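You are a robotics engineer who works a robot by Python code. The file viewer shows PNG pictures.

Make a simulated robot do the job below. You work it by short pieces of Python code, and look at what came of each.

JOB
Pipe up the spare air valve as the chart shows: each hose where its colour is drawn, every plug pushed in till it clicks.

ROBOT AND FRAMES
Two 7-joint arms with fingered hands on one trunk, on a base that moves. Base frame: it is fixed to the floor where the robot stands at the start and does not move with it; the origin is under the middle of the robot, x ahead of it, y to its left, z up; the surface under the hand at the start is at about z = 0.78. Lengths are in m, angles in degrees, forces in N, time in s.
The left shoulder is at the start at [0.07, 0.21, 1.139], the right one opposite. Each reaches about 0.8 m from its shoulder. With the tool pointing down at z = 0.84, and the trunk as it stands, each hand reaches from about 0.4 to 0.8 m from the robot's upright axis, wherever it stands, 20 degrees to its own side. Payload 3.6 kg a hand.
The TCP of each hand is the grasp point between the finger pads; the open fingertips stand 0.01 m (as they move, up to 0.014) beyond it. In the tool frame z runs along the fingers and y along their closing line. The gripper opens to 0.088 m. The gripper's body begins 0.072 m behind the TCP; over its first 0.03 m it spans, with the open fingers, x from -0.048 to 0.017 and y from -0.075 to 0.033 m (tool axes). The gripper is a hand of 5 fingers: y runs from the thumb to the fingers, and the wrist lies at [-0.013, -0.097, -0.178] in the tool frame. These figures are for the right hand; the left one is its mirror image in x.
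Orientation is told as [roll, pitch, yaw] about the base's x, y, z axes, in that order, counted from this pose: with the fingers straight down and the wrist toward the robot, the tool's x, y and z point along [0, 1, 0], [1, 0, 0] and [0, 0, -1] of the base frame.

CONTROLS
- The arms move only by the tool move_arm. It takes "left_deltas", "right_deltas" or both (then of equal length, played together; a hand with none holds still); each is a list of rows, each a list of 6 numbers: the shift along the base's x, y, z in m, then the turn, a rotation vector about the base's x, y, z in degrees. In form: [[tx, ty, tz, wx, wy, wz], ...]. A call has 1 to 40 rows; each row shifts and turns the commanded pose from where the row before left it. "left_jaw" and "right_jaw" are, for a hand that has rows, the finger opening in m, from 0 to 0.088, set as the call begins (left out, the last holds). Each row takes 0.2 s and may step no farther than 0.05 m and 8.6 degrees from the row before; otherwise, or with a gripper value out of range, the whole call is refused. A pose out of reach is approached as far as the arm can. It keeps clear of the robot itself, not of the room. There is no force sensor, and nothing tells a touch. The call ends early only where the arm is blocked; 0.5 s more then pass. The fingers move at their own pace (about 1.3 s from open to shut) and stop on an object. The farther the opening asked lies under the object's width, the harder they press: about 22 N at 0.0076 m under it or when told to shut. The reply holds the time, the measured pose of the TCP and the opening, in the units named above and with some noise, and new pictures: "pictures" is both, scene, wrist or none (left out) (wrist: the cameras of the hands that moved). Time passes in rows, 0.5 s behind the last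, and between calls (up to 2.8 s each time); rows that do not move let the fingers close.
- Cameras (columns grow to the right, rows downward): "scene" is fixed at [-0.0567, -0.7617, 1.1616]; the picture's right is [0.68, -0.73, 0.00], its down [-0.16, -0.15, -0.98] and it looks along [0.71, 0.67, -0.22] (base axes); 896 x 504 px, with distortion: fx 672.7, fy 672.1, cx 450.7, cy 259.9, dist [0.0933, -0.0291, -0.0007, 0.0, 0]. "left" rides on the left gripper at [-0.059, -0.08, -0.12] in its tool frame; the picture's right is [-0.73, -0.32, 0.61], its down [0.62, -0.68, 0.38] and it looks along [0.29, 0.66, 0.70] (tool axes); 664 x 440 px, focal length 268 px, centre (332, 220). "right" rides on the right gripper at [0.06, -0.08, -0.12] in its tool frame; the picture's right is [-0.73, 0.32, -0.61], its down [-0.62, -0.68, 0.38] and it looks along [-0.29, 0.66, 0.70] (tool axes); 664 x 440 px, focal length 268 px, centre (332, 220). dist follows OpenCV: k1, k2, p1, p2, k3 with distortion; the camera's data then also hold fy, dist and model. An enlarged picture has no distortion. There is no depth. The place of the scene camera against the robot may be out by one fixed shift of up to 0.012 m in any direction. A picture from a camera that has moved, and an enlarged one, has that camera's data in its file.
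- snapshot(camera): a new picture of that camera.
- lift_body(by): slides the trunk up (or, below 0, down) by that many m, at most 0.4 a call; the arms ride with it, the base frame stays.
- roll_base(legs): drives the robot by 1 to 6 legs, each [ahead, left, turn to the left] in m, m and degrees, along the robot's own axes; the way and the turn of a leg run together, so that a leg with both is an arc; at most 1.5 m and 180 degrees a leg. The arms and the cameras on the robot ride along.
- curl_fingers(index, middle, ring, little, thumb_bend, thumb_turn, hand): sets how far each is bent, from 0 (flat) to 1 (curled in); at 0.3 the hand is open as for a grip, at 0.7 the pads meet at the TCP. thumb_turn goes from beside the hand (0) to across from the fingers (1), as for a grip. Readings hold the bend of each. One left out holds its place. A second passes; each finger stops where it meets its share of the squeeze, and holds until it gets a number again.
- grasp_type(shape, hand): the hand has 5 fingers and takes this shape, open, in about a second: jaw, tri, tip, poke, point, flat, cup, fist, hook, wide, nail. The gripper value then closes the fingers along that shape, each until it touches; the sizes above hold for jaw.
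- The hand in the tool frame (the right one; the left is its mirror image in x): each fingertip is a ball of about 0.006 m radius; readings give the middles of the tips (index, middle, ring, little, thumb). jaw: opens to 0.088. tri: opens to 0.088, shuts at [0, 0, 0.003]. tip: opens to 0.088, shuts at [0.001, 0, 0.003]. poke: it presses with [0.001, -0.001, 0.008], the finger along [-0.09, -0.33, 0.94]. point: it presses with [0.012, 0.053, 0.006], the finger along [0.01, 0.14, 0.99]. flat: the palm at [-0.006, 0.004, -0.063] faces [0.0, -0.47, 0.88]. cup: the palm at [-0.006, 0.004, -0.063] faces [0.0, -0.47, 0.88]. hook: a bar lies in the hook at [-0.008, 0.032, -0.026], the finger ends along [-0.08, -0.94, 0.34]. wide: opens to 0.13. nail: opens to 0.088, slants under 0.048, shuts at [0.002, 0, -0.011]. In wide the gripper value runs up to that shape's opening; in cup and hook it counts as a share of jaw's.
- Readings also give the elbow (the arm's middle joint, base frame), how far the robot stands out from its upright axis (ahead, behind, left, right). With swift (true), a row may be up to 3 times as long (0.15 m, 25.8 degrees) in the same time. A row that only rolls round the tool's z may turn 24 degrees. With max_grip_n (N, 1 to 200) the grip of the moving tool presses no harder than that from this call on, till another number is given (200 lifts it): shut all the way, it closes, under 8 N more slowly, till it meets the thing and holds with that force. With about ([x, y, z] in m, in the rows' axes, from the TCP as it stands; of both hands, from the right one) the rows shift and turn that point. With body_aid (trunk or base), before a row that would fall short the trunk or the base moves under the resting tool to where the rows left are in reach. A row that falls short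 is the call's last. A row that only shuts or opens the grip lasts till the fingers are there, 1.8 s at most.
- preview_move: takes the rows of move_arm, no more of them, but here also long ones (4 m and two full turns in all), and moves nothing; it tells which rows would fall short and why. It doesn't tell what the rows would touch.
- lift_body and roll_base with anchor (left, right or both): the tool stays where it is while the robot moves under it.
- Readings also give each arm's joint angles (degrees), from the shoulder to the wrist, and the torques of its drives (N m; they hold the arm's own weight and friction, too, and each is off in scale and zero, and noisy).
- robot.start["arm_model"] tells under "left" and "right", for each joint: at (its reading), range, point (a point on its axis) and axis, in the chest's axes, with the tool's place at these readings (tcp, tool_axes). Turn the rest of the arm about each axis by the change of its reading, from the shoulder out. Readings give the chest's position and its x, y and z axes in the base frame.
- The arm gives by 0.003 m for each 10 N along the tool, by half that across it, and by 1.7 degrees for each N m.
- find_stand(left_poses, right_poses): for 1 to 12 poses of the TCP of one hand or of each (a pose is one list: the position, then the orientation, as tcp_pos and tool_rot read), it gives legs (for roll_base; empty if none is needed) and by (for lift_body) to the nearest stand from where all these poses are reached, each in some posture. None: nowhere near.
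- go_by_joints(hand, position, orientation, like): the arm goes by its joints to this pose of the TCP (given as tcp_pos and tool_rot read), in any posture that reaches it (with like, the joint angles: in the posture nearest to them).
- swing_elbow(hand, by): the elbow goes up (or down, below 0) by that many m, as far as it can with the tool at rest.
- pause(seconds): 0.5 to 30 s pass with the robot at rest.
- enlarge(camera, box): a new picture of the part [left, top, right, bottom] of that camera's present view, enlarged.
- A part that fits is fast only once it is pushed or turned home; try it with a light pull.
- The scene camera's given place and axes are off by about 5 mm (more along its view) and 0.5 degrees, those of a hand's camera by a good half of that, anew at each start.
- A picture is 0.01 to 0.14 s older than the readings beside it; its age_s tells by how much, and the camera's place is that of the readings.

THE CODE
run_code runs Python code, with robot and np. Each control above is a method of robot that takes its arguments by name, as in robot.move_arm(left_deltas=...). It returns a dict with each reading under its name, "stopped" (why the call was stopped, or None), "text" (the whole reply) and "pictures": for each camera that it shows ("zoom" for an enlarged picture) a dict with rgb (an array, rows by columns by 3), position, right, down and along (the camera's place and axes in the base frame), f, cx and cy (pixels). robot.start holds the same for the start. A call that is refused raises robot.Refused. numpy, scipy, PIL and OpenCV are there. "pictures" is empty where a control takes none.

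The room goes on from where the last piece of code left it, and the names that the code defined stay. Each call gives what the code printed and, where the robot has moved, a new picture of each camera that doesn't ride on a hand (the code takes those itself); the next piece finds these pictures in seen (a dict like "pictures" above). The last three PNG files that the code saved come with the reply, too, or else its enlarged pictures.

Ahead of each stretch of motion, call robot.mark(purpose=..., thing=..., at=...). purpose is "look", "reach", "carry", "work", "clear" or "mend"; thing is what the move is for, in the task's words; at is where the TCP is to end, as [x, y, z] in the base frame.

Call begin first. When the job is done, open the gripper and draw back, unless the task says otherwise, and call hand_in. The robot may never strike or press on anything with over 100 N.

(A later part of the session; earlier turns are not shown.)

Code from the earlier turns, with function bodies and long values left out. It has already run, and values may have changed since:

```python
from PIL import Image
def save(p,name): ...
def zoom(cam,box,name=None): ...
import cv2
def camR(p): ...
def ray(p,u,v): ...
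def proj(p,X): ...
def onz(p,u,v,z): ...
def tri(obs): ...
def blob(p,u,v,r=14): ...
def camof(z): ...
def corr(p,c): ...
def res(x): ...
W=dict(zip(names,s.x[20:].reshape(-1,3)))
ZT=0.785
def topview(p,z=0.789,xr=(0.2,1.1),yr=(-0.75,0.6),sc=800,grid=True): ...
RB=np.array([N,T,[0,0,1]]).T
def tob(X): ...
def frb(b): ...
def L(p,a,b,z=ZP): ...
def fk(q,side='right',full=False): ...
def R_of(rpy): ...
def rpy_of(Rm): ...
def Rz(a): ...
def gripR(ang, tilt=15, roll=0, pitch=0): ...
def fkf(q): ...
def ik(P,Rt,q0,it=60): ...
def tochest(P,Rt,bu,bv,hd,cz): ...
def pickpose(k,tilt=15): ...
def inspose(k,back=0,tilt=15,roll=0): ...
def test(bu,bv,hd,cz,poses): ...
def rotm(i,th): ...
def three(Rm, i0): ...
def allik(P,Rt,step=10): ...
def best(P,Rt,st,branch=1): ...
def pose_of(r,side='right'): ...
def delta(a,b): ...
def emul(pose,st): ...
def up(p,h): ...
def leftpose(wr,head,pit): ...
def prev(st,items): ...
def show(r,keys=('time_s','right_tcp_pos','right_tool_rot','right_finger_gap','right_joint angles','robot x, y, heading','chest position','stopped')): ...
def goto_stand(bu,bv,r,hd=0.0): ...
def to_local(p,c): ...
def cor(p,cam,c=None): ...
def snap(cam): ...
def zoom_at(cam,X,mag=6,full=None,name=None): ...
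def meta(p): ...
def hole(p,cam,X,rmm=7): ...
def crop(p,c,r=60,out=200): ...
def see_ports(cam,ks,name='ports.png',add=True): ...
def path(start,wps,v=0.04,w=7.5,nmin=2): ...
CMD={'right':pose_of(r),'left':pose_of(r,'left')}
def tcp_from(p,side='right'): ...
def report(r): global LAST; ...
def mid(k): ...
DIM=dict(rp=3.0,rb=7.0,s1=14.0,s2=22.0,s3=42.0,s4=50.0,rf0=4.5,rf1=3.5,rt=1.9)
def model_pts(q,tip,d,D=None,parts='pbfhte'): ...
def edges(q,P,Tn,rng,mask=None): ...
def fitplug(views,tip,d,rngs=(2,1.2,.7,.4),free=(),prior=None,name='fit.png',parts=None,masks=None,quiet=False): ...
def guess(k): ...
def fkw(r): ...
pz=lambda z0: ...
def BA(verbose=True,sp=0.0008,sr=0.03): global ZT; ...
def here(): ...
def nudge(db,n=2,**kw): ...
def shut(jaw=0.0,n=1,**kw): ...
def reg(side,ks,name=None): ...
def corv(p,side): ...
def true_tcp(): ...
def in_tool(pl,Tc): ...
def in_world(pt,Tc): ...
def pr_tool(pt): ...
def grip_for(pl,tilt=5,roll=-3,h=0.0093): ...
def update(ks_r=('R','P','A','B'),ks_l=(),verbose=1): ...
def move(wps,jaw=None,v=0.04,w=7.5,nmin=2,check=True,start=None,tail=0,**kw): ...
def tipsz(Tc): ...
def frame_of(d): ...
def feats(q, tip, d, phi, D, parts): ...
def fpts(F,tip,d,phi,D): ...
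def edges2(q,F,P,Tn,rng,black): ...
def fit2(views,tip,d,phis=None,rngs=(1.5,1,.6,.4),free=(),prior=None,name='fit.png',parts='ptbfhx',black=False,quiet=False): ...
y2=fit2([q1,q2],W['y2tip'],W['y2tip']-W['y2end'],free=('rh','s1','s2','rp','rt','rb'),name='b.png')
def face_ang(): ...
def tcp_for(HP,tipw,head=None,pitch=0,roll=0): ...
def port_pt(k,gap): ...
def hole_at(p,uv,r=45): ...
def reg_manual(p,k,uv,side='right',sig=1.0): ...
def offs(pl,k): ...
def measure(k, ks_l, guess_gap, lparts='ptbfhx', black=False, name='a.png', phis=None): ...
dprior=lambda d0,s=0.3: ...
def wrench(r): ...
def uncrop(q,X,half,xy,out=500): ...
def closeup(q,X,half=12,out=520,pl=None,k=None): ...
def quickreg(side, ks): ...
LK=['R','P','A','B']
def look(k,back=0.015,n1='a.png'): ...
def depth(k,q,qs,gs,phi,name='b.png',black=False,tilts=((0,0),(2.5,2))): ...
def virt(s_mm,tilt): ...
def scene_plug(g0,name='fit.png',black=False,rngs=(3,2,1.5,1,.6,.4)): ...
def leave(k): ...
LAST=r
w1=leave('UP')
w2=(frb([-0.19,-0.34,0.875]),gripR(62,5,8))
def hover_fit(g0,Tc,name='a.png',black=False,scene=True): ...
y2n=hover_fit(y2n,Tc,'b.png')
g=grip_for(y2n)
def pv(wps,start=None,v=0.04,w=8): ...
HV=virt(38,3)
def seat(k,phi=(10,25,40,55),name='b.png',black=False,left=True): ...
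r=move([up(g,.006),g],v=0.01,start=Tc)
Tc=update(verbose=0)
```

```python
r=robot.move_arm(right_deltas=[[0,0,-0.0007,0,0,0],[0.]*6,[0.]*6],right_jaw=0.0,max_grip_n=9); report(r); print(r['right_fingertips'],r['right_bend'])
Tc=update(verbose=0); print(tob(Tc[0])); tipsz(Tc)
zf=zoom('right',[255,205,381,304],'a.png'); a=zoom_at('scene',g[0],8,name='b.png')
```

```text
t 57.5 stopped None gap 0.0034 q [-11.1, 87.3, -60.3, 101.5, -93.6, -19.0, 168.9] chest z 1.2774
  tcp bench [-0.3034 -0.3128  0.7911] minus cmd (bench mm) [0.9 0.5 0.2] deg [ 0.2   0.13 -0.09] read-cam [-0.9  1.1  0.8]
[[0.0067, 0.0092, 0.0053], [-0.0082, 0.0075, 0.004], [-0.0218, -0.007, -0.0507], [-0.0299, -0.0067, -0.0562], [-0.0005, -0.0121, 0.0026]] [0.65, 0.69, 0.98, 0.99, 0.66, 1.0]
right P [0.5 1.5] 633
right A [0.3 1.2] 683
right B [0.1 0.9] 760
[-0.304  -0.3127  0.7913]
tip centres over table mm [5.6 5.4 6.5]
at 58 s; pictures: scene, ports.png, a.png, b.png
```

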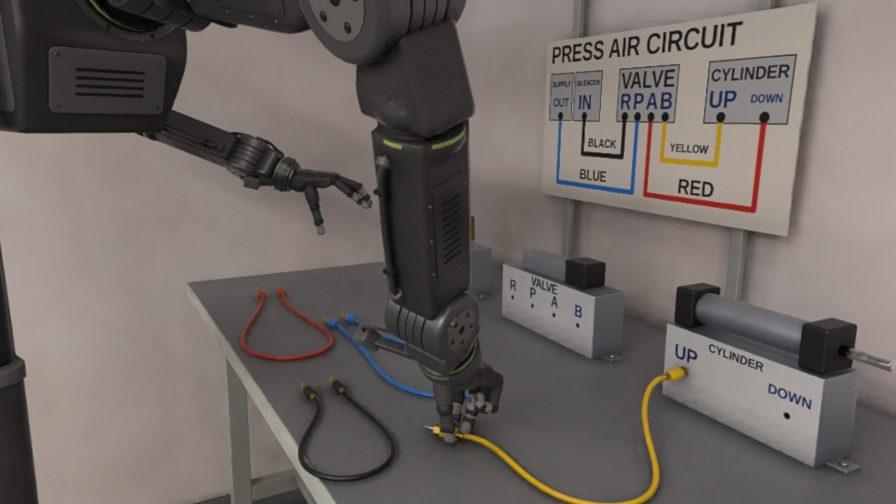

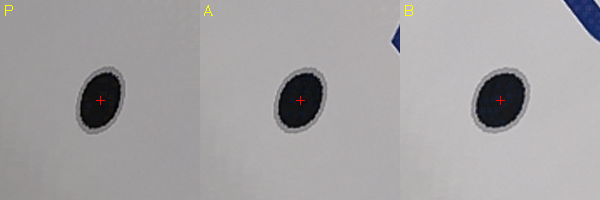

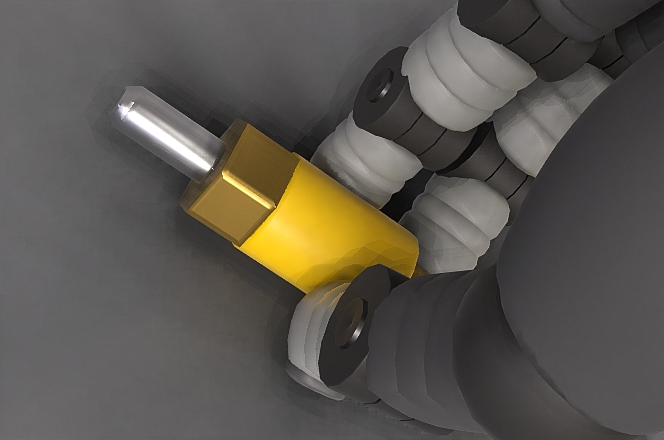

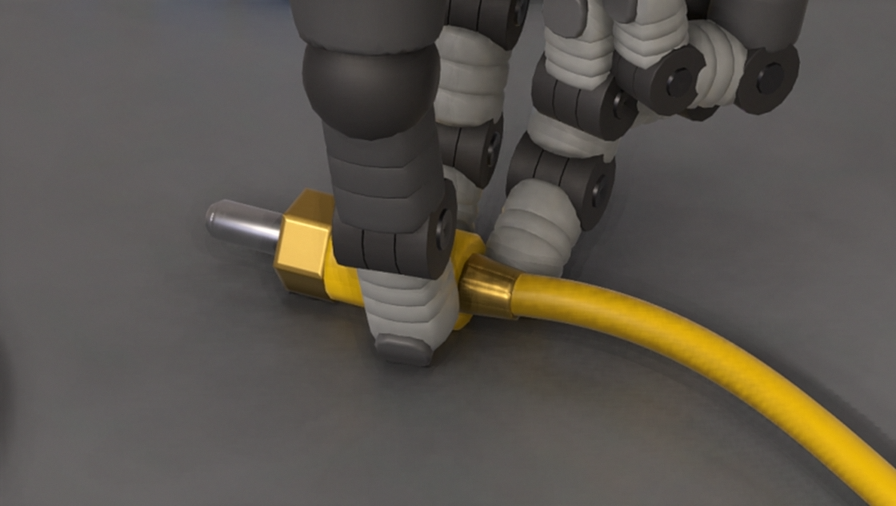

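```python
robot.mark(purpose='carry',thing='yellow hose, second plug to valve B',at=tcp_for(HV,port_pt('B',.03),roll=30)[0].tolist())
r=move([up(Tc,.03)],v=0.01,start=Tc); print(r['right_fingertips'])
Tc=update(verbose=0)
def hand_fit(Tc,g0,others=('scene',),name='a.png',black=False,phis=None):
    p0=in_world(g0,Tc); X=p0[0]-p0[1]*.016; vs=[corv(zoom_at('right',X,6),'right')]
    for c in others:
        z_=zoom_at(c,X,6)
        if z_ is not None: vs.append(corv(z_,c))
    pr=lambda t,d:list((t-p0[0])/.003)+list((d-p0[1])/.06)
    pl=fit2(vs,*p0,prior=pr,rngs=(2.5,1.5,1,.6,.4),name=name,black=black,phis=phis); H=in_tool(pl,Tc); pr_tool(H); return H,pl
HP,pl=hand_fit(Tc,(np.array([.0375,-.002,.0045]),virt(38,3)[1]))
```

```text
t 59.2 stopped None gap 0.0023 q [-11.5, 93.2, -60.7, 107.1, -89.4, -20.4, 167.2] chest z 1.2774
  tcp bench [-0.3023 -0.3136  0.8199] minus cmd (bench mm) [ 1.7 -0.8 -1.4] deg [-0.04 -0.09 -0.  ] read-cam [-0.   1.  -0.1]
[[0.0088, 0.0085, 0.0045], [-0.0068, 0.0073, 0.0043], [-0.0211, -0.0052, -0.055], [-0.0308, -0.0047, -0.0586], [-0.0002, -0.0138, 0.0029]]
right R [3.5 1.8] 511
right P [3.3 1.5] 554
right A [3.3 1.2] 593
right B [3.3 0.9] 647
tip [-0.3295 -0.2852  0.816 ] head 130.3 pitch 0.1 phi 54 score 0.40 {} sd [0.03 0.04 0.03 0.14 0.12]
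in tool: tip mm [37.4 -6.5  6.8] tilt 4.7 yaw -6.5
at 59 s; pictures: scene, ports.png, a.png
```

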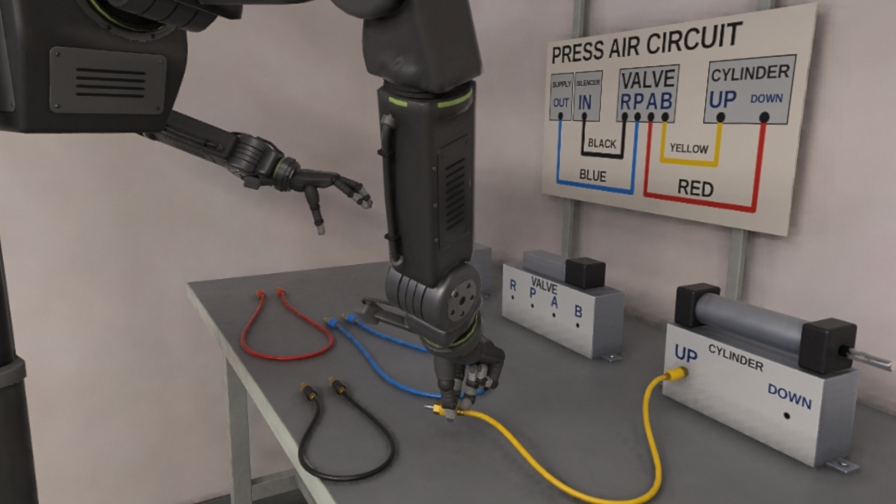

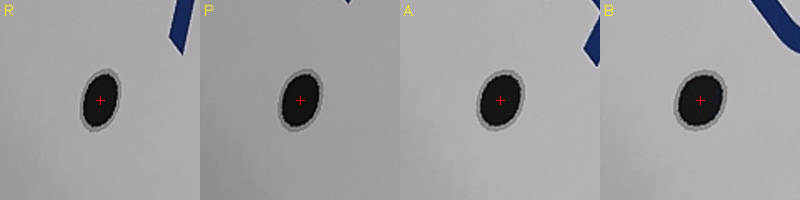

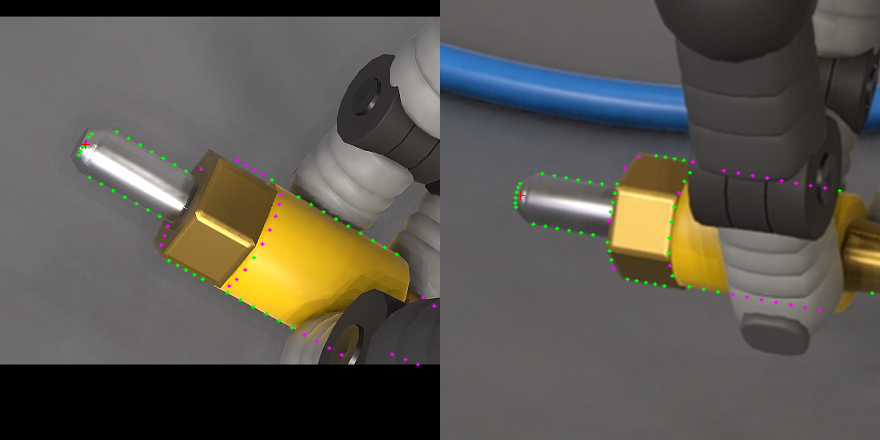

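```python
ROLL=33
hv=tcp_for(HP,port_pt('B',0.033),pitch=0.5,roll=ROLL); w2=(frb([-0.18,-0.215,0.845]),gripR(62,5,12))
print(pv([w2,hv,tcp_for(HP,port_pt('B',-0.028),pitch=.5,roll=ROLL)],Tc))
r=move([w2,hv],v=0.025,w=7,start=Tc,tail=1); print(r['right_fingertips'])
def at_port(k,lk=LK):
    quickreg('left',lk); zh=zoom_at('right',W[k],6,name='b.png'); save(snap('right'),'c.png'); uv=proj(cor(zh,'right'),W[k]); print('predicted',uv); return zh,uv
zh,uv=at_port('B',['R','P','A']); zl=zoom_at('left',port_pt('B',.035),5,name='a.png')
```

```text
every row is in reach
t 64.1 stopped None gap 0.0022 q [46.9, 47.0, -65.1, 69.0, 62.5, -74.6, 137.1] chest z 1.2774
  tcp bench [-0.0723 -0.1576  0.8266] minus cmd (bench mm) [-1.6  0.2 -0.6] deg [ 0.02  0.04 -0.08] read-cam [-0.3  1.6  1.2]
[[0.0097, 0.007, 0.0046], [-0.0068, 0.0073, 0.0043], [-0.0208, -0.0043, -0.0552], [-0.0308, -0.0047, -0.0586], [-0.0014, -0.0125, 0.003]]
left reg mm [ 0.6 -0.  -0.4] max res px 0.2
predicted [330.0182 219.6524]
at 64 s; pictures: scene, b.png, c.png, a.png
```

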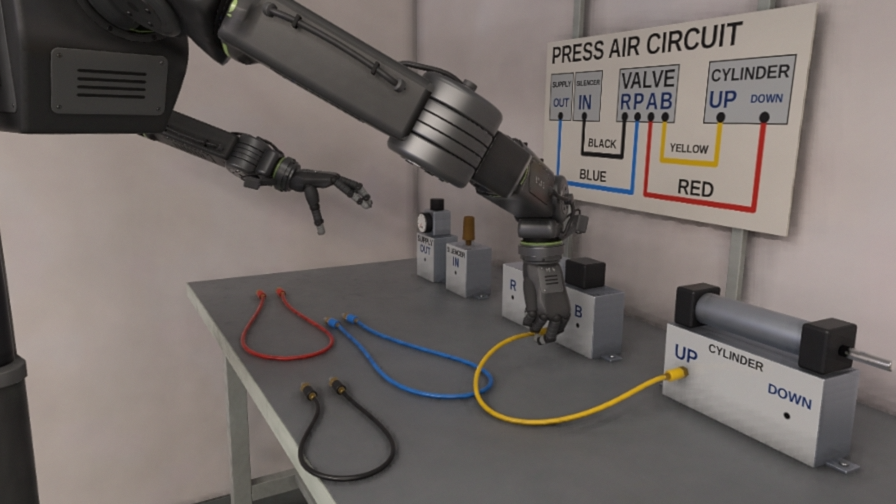

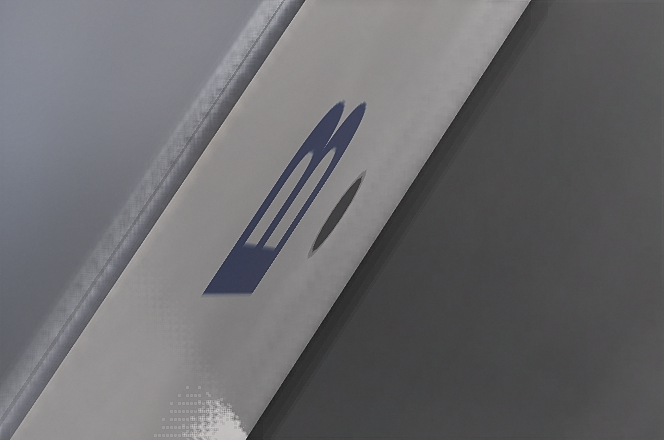

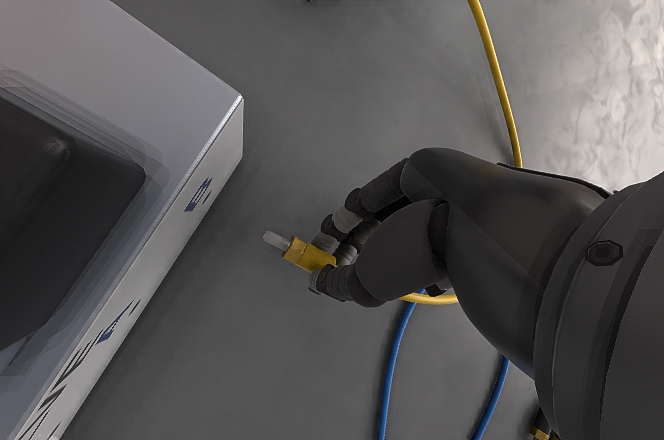

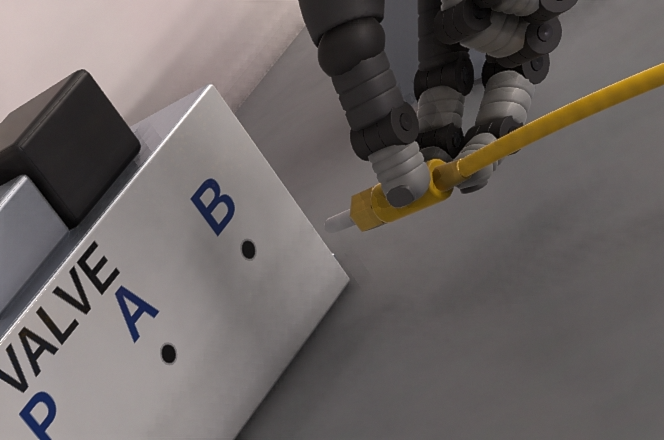

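```python
reg_manual(zh,'B',(338,214)); reg('left',LK,'portsl.png'); BA(0); Tc=true_tcp()
HP,pl=hand_fit(Tc,HP,('left',)); e=offs(pl,'B')
```

```text
hole B [336.8403 214.6038] 761
left R [-2.6  0.4] 384
left P [-2.8  0.4] 349
left A [-3.   0.3] 309
left B [-3.   0.3] 279
tip [-0.0335 -0.1516  0.8237] head 2.5 pitch -1.3 phi 33 score 0.49 {} sd [0.02 0.02 0.02 0.08 0.08]
in tool: tip mm [37.6 -6.8  9.2] tilt 7.5 yaw -7.6
tip from hole (mm) u -34.1 v 2.3 z -2.0; head 2.3 pitch -1.3
at 64 s; pictures: portsl.png, a.png
```

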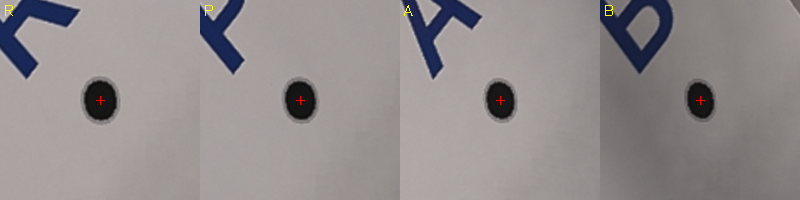

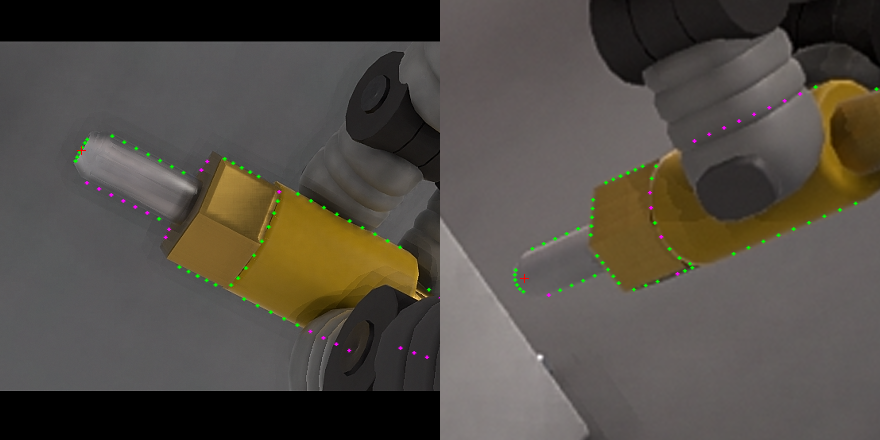

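```python
def final_check(k,lk,black=False,name='a.png'):
    quickreg('left',lk); Th=here(); p0=in_world(HP,Th); print('by readings:',end=' '); offs(p0,k)
    X=p0[0]-p0[1]*.016; ql=corv(zoom_at('left',X,6),'left'); qs=cor(zoom_at('scene',X,6),'scene')
    exp=in_world(HP,CMD['right'])[0]; c0=0.5*(exp+p0[0])
    pr=lambda t,d:list((d-p0[1])/np.radians(.5))+list((t-c0)/.0008)
    pl=fit2([ql,qs],c0,p0[1],phis=[PHI,PHI+15,PHI-15],prior=pr,parts=['ptbfhx','bf'],name=name,black=black,quiet=True); print('by pictures:',end=' '); e=offs(pl,k)
    Image.fromarray(np.hstack([closeup(ql,W[k],16),cv2.resize(zoom('right',[240,195,381,304])['rgb'],(785,520))])).save('b.png'); return pl,e
PHI=fit2.phi
tg=tcp_for(HP,port_pt('B',0.003),pitch=0.5,roll=ROLL)
r=move([tg],v=0.008,start=Tc,tail=1); print(r['right_joint torques'])
pl,e=final_check('B',['R','P','A'])
```

```text
t 65.7 stopped None gap 0.0022 q [52.3, 43.4, -70.0, 59.5, 64.9, -71.8, 135.2] chest z 1.2771
  tcp bench [-0.0412 -0.1577  0.8261] minus cmd (bench mm) [ 0.4 -0.1 -1.9] deg [-0.02  0.32  0.43] read-cam [ 1.2 -1.1  1.2]
[12.2, 4.8, 4.4, 0.65, -0.18, 0.11, -0.14]
left reg mm [ 0.5  0.2 -0.3] max res px 0.2
by readings: tip from hole (mm) u -1.5 v -0.3 z -1.3; head 0.4 pitch 0.2
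by pictures: tip from hole (mm) u -2.4 v 0.3 z -0.9; head 0.9 pitch 0.0
at 66 s; pictures: scene, a.png, b.png
```

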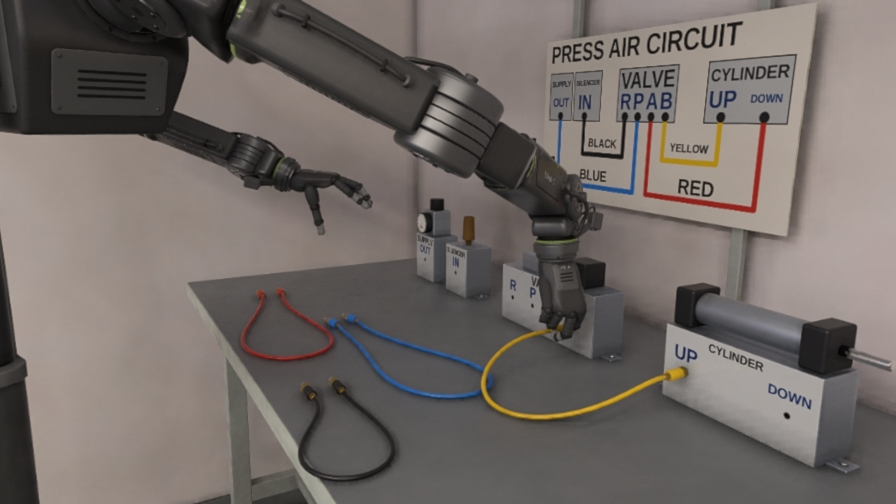

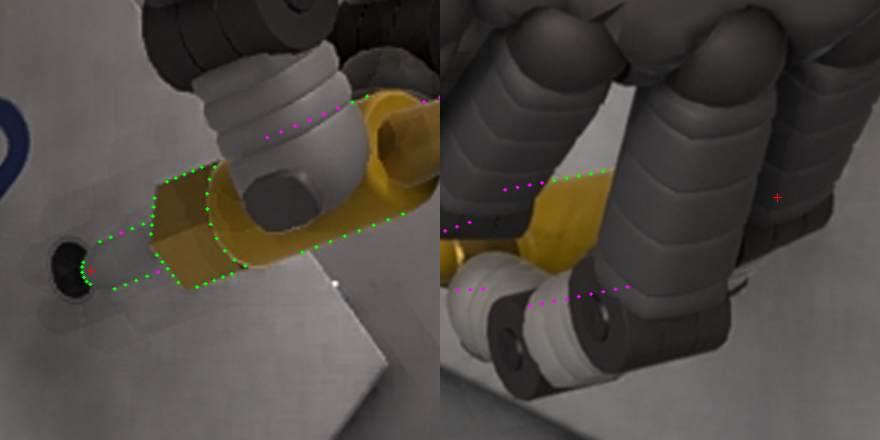

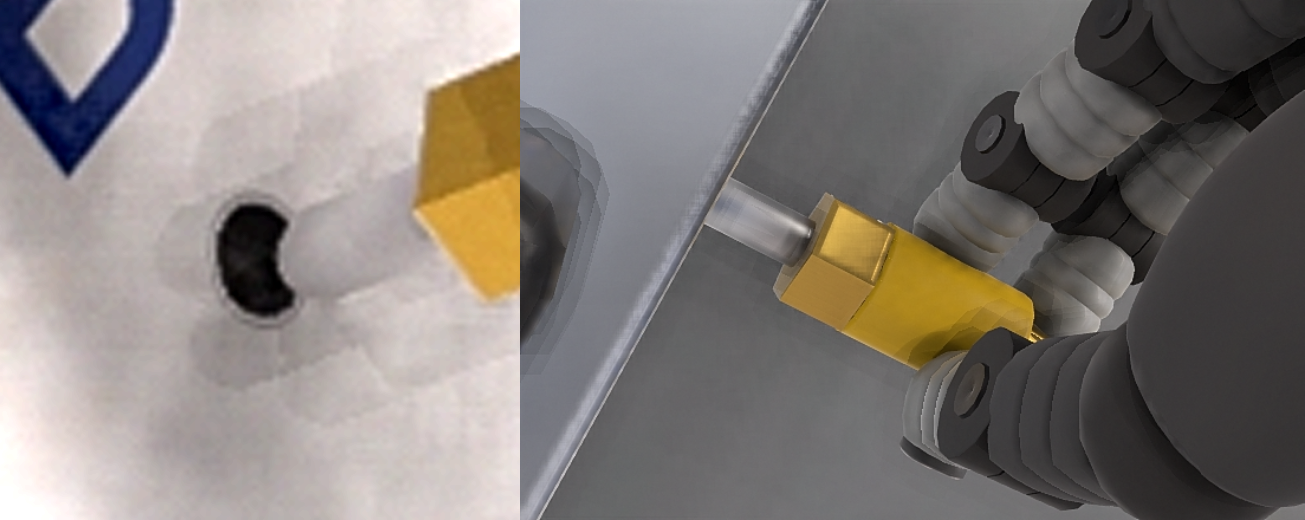

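```python
def rows_b(lst,**kw):
    a=np.array(LAST['right_tcp_pos']); rows=[[*map(float,RB@Rz(face_ang())@np.array(d,float)/1000),0,0,0] for d in lst]
    r=robot.move_arm(right_deltas=rows,**kw); CMD['right']=(CMD['right'][0]+np.array(rows)[:,:3].sum(0),CMD['right'][1]); report(r)
    print('  read moved',np.round((np.array(r['right_tcp_pos'])-a)@RB*1000,1),'asked',np.round(np.sum(lst,0),1),'torques',r['right_joint torques'],'tips',r['right_fingertips'][:2],r['right_fingertips'][4]); return r
robot.mark(purpose='work',thing='push yellow plug into valve B',at=tcp_for(HP,port_pt('B',-0.014),pitch=.5,roll=ROLL)[0].tolist())
r=rows_b([[1,-0.3,0.9]]+[[2,0,0]]*4)
def look(k,lk=LK,back=0.015,n1='c.png'):
    quickreg('left',lk)
    X=port_pt(k,back); zl=zoom_at('left',X,6); q=corv(zl,'left'); sc=q['f']/((X-q['position'])@q['along'])/1000
    im=crop(zl,proj(q,X),sc*32,500)
    zs=zoom_at('scene',X,6); qs=cor(zs,'scene'); sc=qs['f']/((X-qs['position'])@qs['along'])/1000
    zr=zoom('right',[255,205,381,304]); Image.fromarray(np.hstack([im,crop(zs,proj(qs,X),sc*40,500),cv2.resize(zr['rgb'],(754,500))])).save(n1)
    return q,qs,zr
def depth(k,q,qs,gs,phi,name='b.png',black=False,tilts=((0,0),)):
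    ax=RB@Rz(face_ang())@np.array([1.,0,0]); out=[]
    pr=lambda t,d: list(((t-d*(((t-W[k])@ax)/(d@ax))-W[k]))/0.0003)+list((d-ax)/np.radians(2.5))
    for g_ in gs:
      for hd_,pt_ in tilts:
        for ph in phi:
            d0=gripR(face_ang()+hd_,0,0,pt_)[:,0]
            pl=fit2([q,qs],W[k]+d0*g_/1000,d0,phis=[ph],prior=pr,parts=['bfhx','bf'],rngs=(1.5,1,.6,.4),name=None,black=black,quiet=True); n_=0
            for qq,pa,wt in((q,'xh',2),(q,'bf',1),(qs,'bf',1)):
                F=feats(qq,*pl,np.radians(fit2.phi),DIM,pa); P,Tn=fpts(F,*pl,np.radians(fit2.phi),DIM); E,nr,ok,sc=edges2(qq,F,P,Tn,.4,black)
                n_+=wt*(ok&(np.linalg.norm(E-proj(qq,P),axis=1)<.25*sc)).sum()
            out.append((n_,pl,fit2.phi))
    n_,pl,ph=max(out,key=lambda x:x[0]); pl=fit2([q,qs],*pl,phis=[ph],prior=pr,parts=['bfhx','bf'],rngs=(.5,.4),name=name,black=black,quiet=True)
    e=offs(pl,k); print('   phi %.0f points %d'%(fit2.phi,n_)); return pl,e[0]
q,qs,zr=look('B',['R','P','A']); pl,dp=depth('B',q,qs,[1,3,5,7],[PHI]); pr_tool(in_tool(pl,here()))
```

```text
t 67.1 stopped None gap 0.0022 q [53.2, 41.8, -69.7, 56.0, 65.2, -71.9, 133.0] chest z 1.2764
  tcp bench [-0.0345 -0.1583  0.8284] minus cmd (bench mm) [-1.9 -0.4 -0.6] deg [-0.05  0.49  0.47] read-cam [ 1.  -0.8 -0.1]
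  read moved [ 6.4 -0.3  1. ] asked [ 9.  -0.3  0.9] torques [15.34, 4.87, 5.27, 0.61, -0.45, 0.75, -0.02] tips [[0.0097, 0.007, 0.0046], [-0.0068, 0.0073, 0.0043]] [-0.0014, -0.0125, 0.003]
left reg mm [-0.1  0.7  0.7] max res px 0.4
tip from hole (mm) u 4.6 v -0.5 z -0.1; head 1.0 pitch -1.1
   phi 33 points 70
in tool: tip mm [37.3 -6.8  9.3] tilt 8.8 yaw -7.4
at 67 s; pictures: scene, c.png, b.png
```

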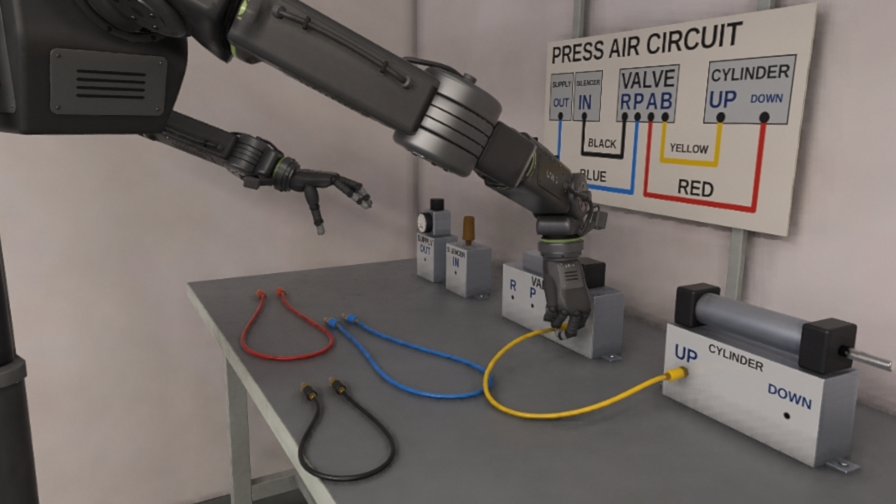

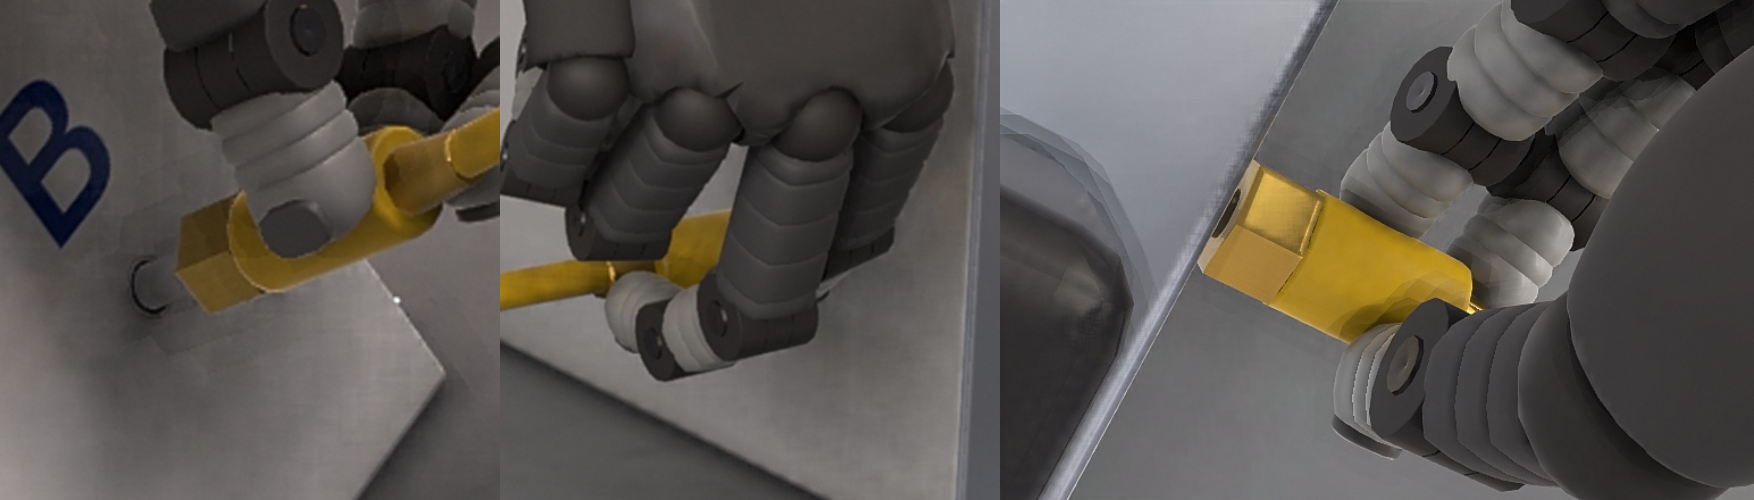

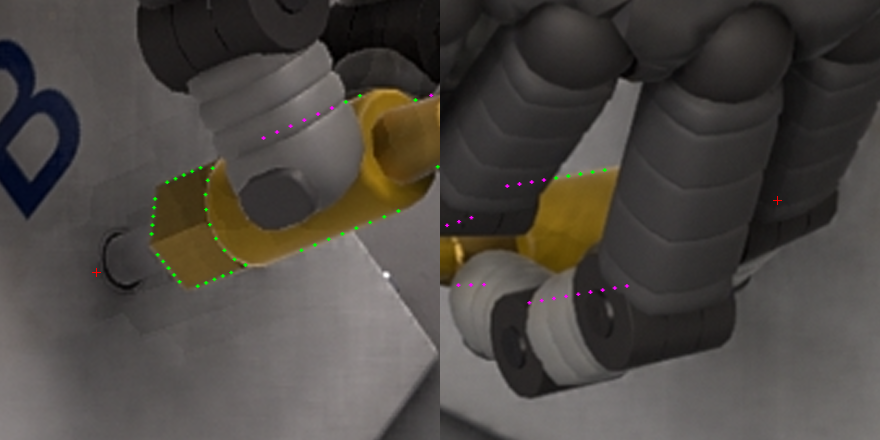

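```python
r=rows_b([[1,0,0],[2,0,0]]+[[3,0.1,-0.1]]*5+[[1.5,0,0],[0,0,0]],right_jaw=0.0,max_grip_n=17)
q,qs,zr=look('B',['R','P','A']); pl,dp=depth('B',q,qs,[10,12,14],[PHI]); pr_tool(in_tool(pl,here()))
```

```text
t 69.0 stopped None gap 0.0027 q [55.3, 36.8, -69.0, 45.4, 65.8, -71.2, 127.1] chest z 1.2764
  tcp bench [-0.018  -0.1586  0.8272] minus cmd (bench mm) [-4.9 -1.2 -1.3] deg [-0.07  0.69  0.5 ] read-cam [ 1.3  0.4 -0.1]
  read moved [16.4  0.9 -1.2] asked [19.5  0.5 -0.5] torques [20.6, 4.53, 5.96, 0.27, -1.24, 3.22, 0.3] tips [[0.0059, 0.0063, 0.0041], [-0.0129, 0.008, 0.0043]] [-0.0075, -0.0117, 0.0018]
left reg mm [-0.3 -0.5 -0.1] max res px 0.2
tip from hole (mm) u 13.3 v -0.1 z 0.2; head -1.3 pitch 1.1
   phi 33 points 73
in tool: tip mm [29.7 -6.6  6.9] tilt 5.5 yaw -6.8
at 69 s; pictures: scene, c.png, b.png
```

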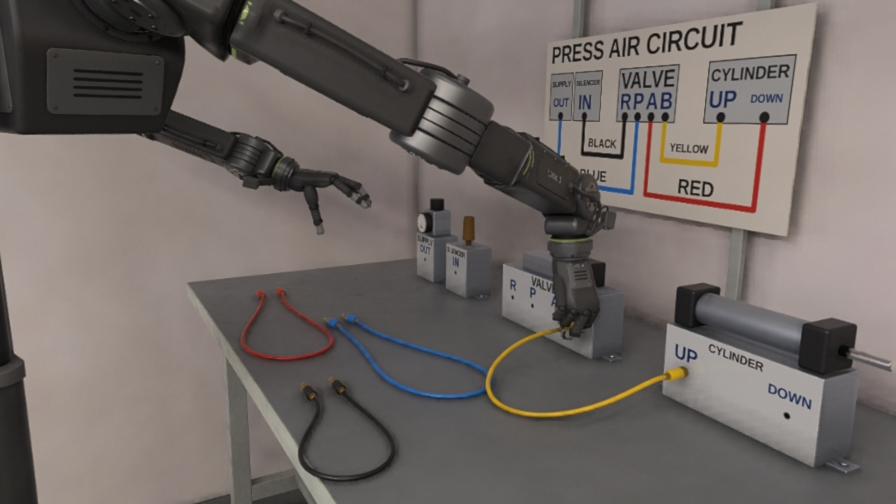

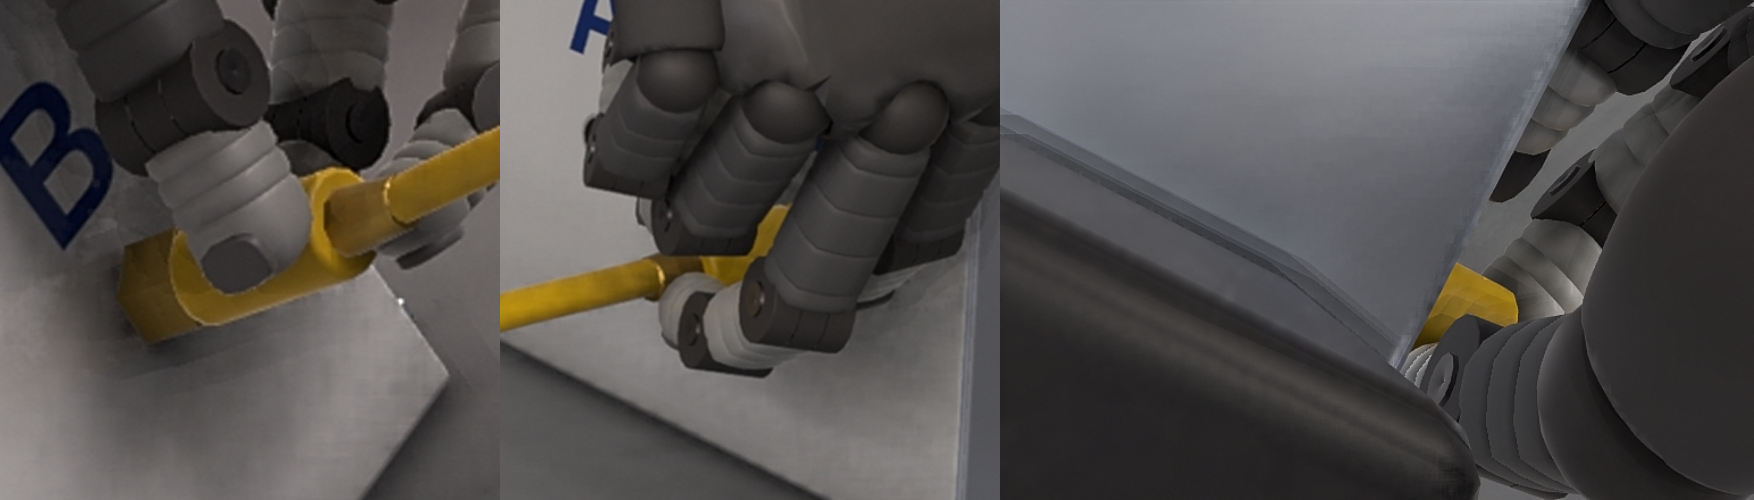

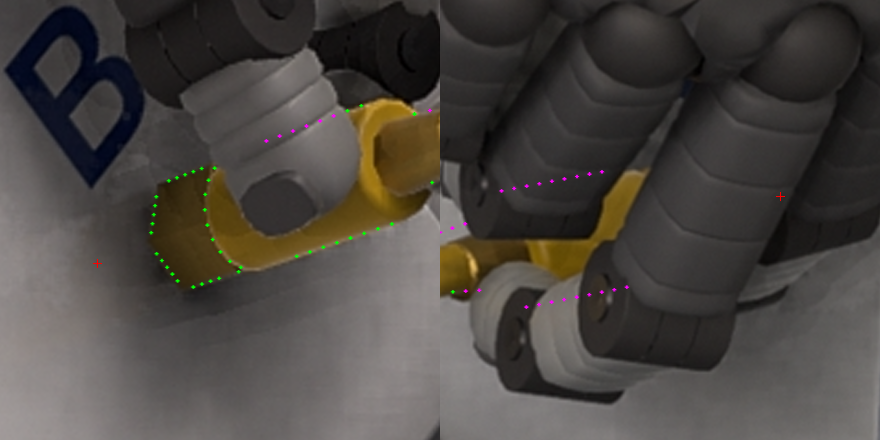

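```python
r=rows_b([[2.5,0,0],[2.5,0,0],[0,0,0]])
q,qs,zr=look('B',['R','P','A']); pl,dp=depth('B',q,qs,[13,14],[PHI]); pr_tool(in_tool(pl,here()))
```

```text
t 69.8 stopped None gap 0.0027 q [55.9, 35.6, -68.9, 42.8, 66.0, -71.3, 125.7] chest z 1.2756
  tcp bench [-0.0163 -0.1577  0.8283] minus cmd (bench mm) [-8.2 -0.4 -0.1] deg [-0.23  1.    0.47] read-cam [ 0.9 -1.5 -1.7]
  read moved [ 1.9 -1.  -0.5] asked [5. 0. 0.] torques [25.67, 5.31, 7.46, 0.4, -1.89, 4.91, 0.57] tips [[0.0059, 0.0063, 0.0041], [-0.0129, 0.008, 0.0043]] [-0.0079, -0.0101, 0.0021]
left reg mm [-1.1  0.1  0.6] max res px 0.1
tip from hole (mm) u 14.2 v -0.0 z 0.4; head 1.5 pitch 1.7
   phi 34 points 72
in tool: tip mm [28.8 -7.3  6.8] tilt 6.3 yaw -9.7
at 70 s; pictures: scene, c.png, b.png
```

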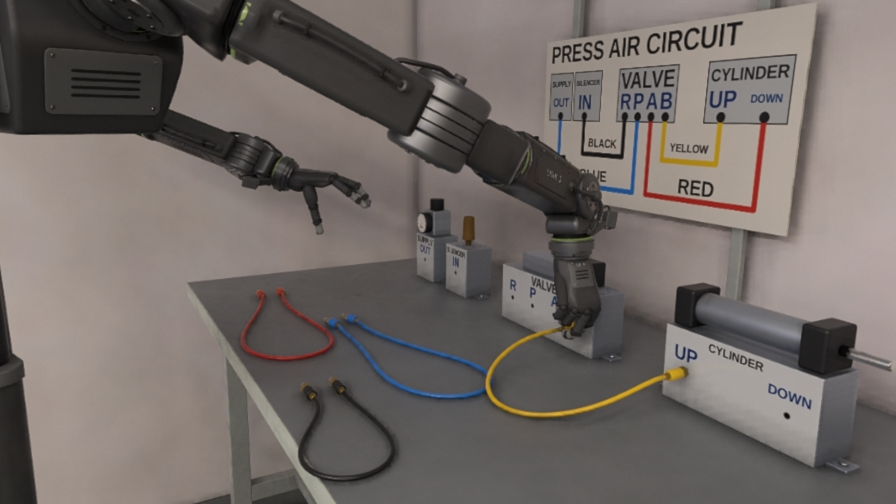

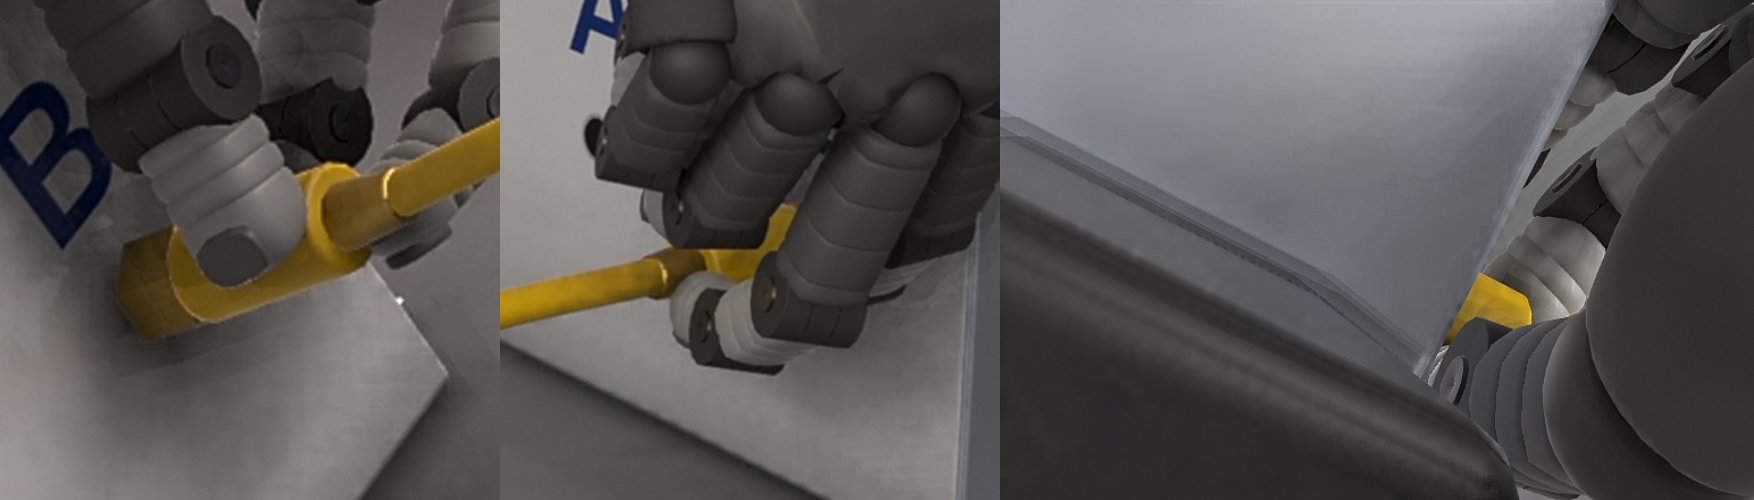

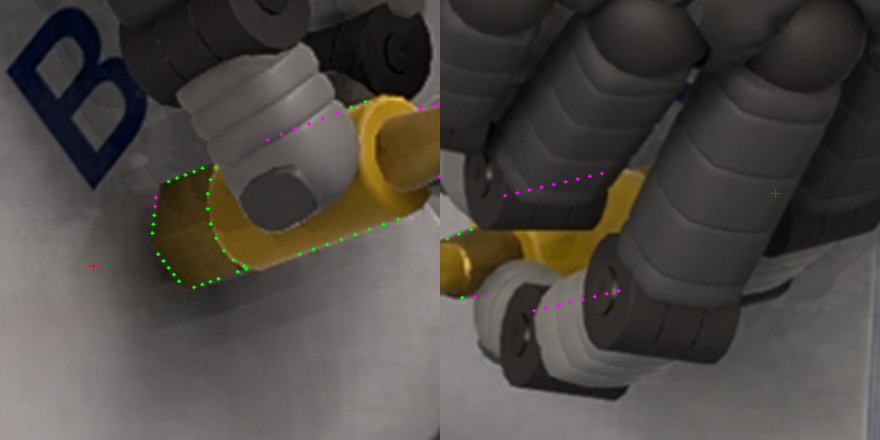

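```python
r=rows_b([[-5,0,0]]*3+[[-3,0,0]])
q,qs,zr=look('B',['R','P','A']); pl,dp=depth('B',q,qs,[11,13,14],[PHI]); pr_tool(in_tool(pl,here()))
```

```text
t 71.1 stopped None gap 0.0008 q [53.7, 40.1, -68.7, 52.7, 64.7, -71.6, 131.5] chest z 1.2767
  tcp bench [-0.0236 -0.158   0.8285] minus cmd (bench mm) [ 2.4 -0.6  0. ] deg [-0.03  0.05  0.2 ] read-cam [0.5 0.6 1.1]
  read moved [-8.4  1.6  3. ] asked [-18   0   0] torques [11.65, 3.18, 3.54, 1.38, 0.61, -0.7, -0.36] tips [[0.0097, 0.0066, 0.0043], [-0.0066, 0.0066, 0.0046]] [-0.0021, -0.0113, 0.0032]
left reg mm [-0.4  1.3  0.2] max res px 0.1
tip from hole (mm) u 14.1 v -0.1 z -0.1; head 0.5 pitch 0.5
   phi 30 points 69
in tool: tip mm [36.6 -5.5 10. ] tilt 7.7 yaw -7.9
at 71 s; pictures: scene, c.png, b.png
```

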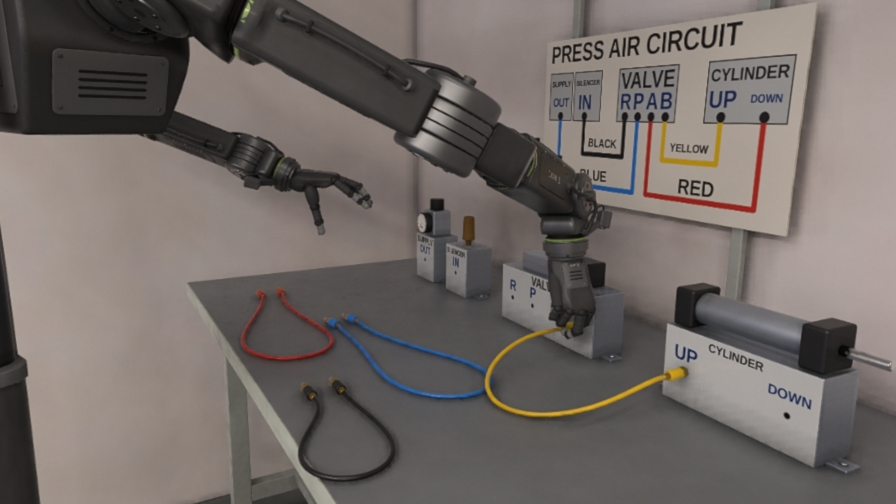

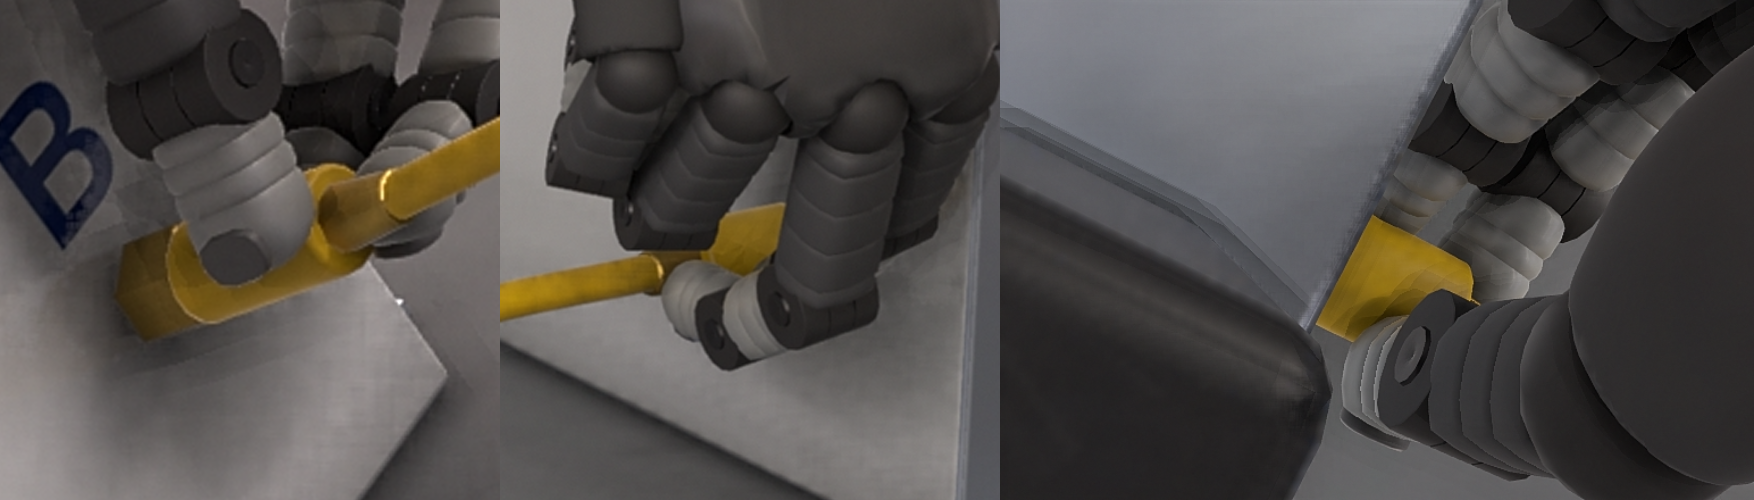

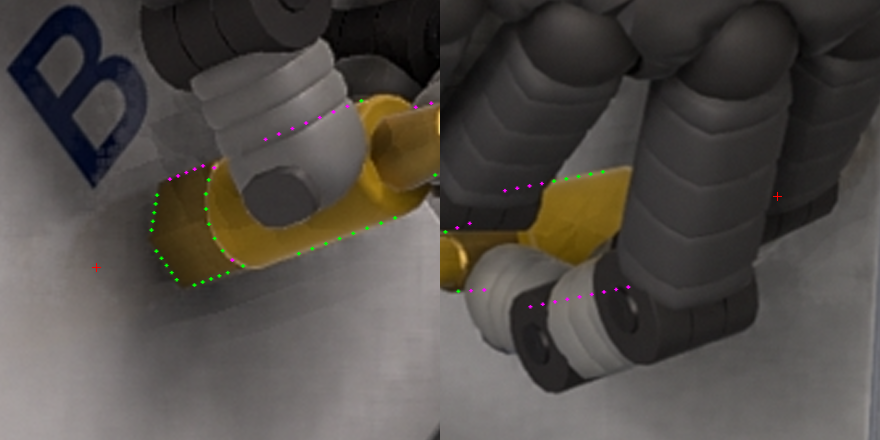

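```python
Sg=cor(seen['scene'],'scene')
for px in [(229,420),(238,420),(248,420)]:
    o,d=ray(Sg,*px); ob=tob(o); db=d@RB
    print(px,[np.round(ob+db*(v-ob[1])/db[1],3).tolist() for v in(0.50,0.53,0.56)])
b1=scene_plug(guess('b1'),'a.png'); b2=scene_plug(guess('b2'),'b.png')
g=grip_for(b1); print(tob(g[0]))
def shifted(p,dv,du=0): return (p[0]-RB@np.array([du,dv,0]),p[1])
DV=0.33
hb=up(g,.075)
seq=[leave('B'),shifted(hb,DV),shifted(g,DV),shifted(up(g,.03),DV),shifted((frb([-0.17,0.06,.845]),gripR(52,5,12)),DV)]
for roll in(22,30):
    print(roll,pv(seq+[shifted(tcp_for(HP,port_pt('P',x),roll=roll),DV) for x in(.03,-.03)]))
g2=grip_for(b2)
for roll in(45,55):
    print(roll,pv([shifted(p,DV) for p in [tcp_for(HP,port_pt('P',.03),roll=30),up(g2,.03),g2,(frb([-0.19,0.27,.845]),gripR(52,5,20))]+[tcp_for(HP,port_pt('OUT',x),roll=roll) for x in(.03,-.03)]]))
```

```text
(229, 420) [[-0.415, 0.5, 0.484], [-0.41, 0.53, 0.47], [-0.406, 0.56, 0.456]]
(238, 420) [[-0.397, 0.5, 0.479], [-0.391, 0.53, 0.465], [-0.386, 0.56, 0.451]]
(248, 420) [[-0.376, 0.5, 0.474], [-0.37, 0.53, 0.46], [-0.364, 0.56, 0.446]]
tip [-0.265   0.1775  0.7895] head 104.8 pitch 1.7 phi 9 score 0.50 {} sd [0.21 0.27 0.1  0.18 0.12]
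tip [-0.3015  0.1683  0.7899] head 104.8 pitch 2.4 phi 52 score 0.42 {} sd [0.2  0.27 0.1  0.16 0.12]
[-0.2553  0.1408  0.791 ]
22 every row is in reach
30 right hand would fall short: row 7 (row 7: the arm is stretched; short by 0.01 m and 0.0 degrees; the last pose is in reach with the trunk moved by -0.05 m; with body_aid the robot looks for a place from which the rows are in reach)
45 right hand would fall short: row 6 (row 6: the arm is stretched; short by 0.004 m and 0.0 degrees; the last pose is in reach with the trunk moved by -0.15 m; with body_aid the robot looks for a place from which the rows are in reach)
55 every row is in reach
at 71 s; pictures: scene, a.png, b.png
```

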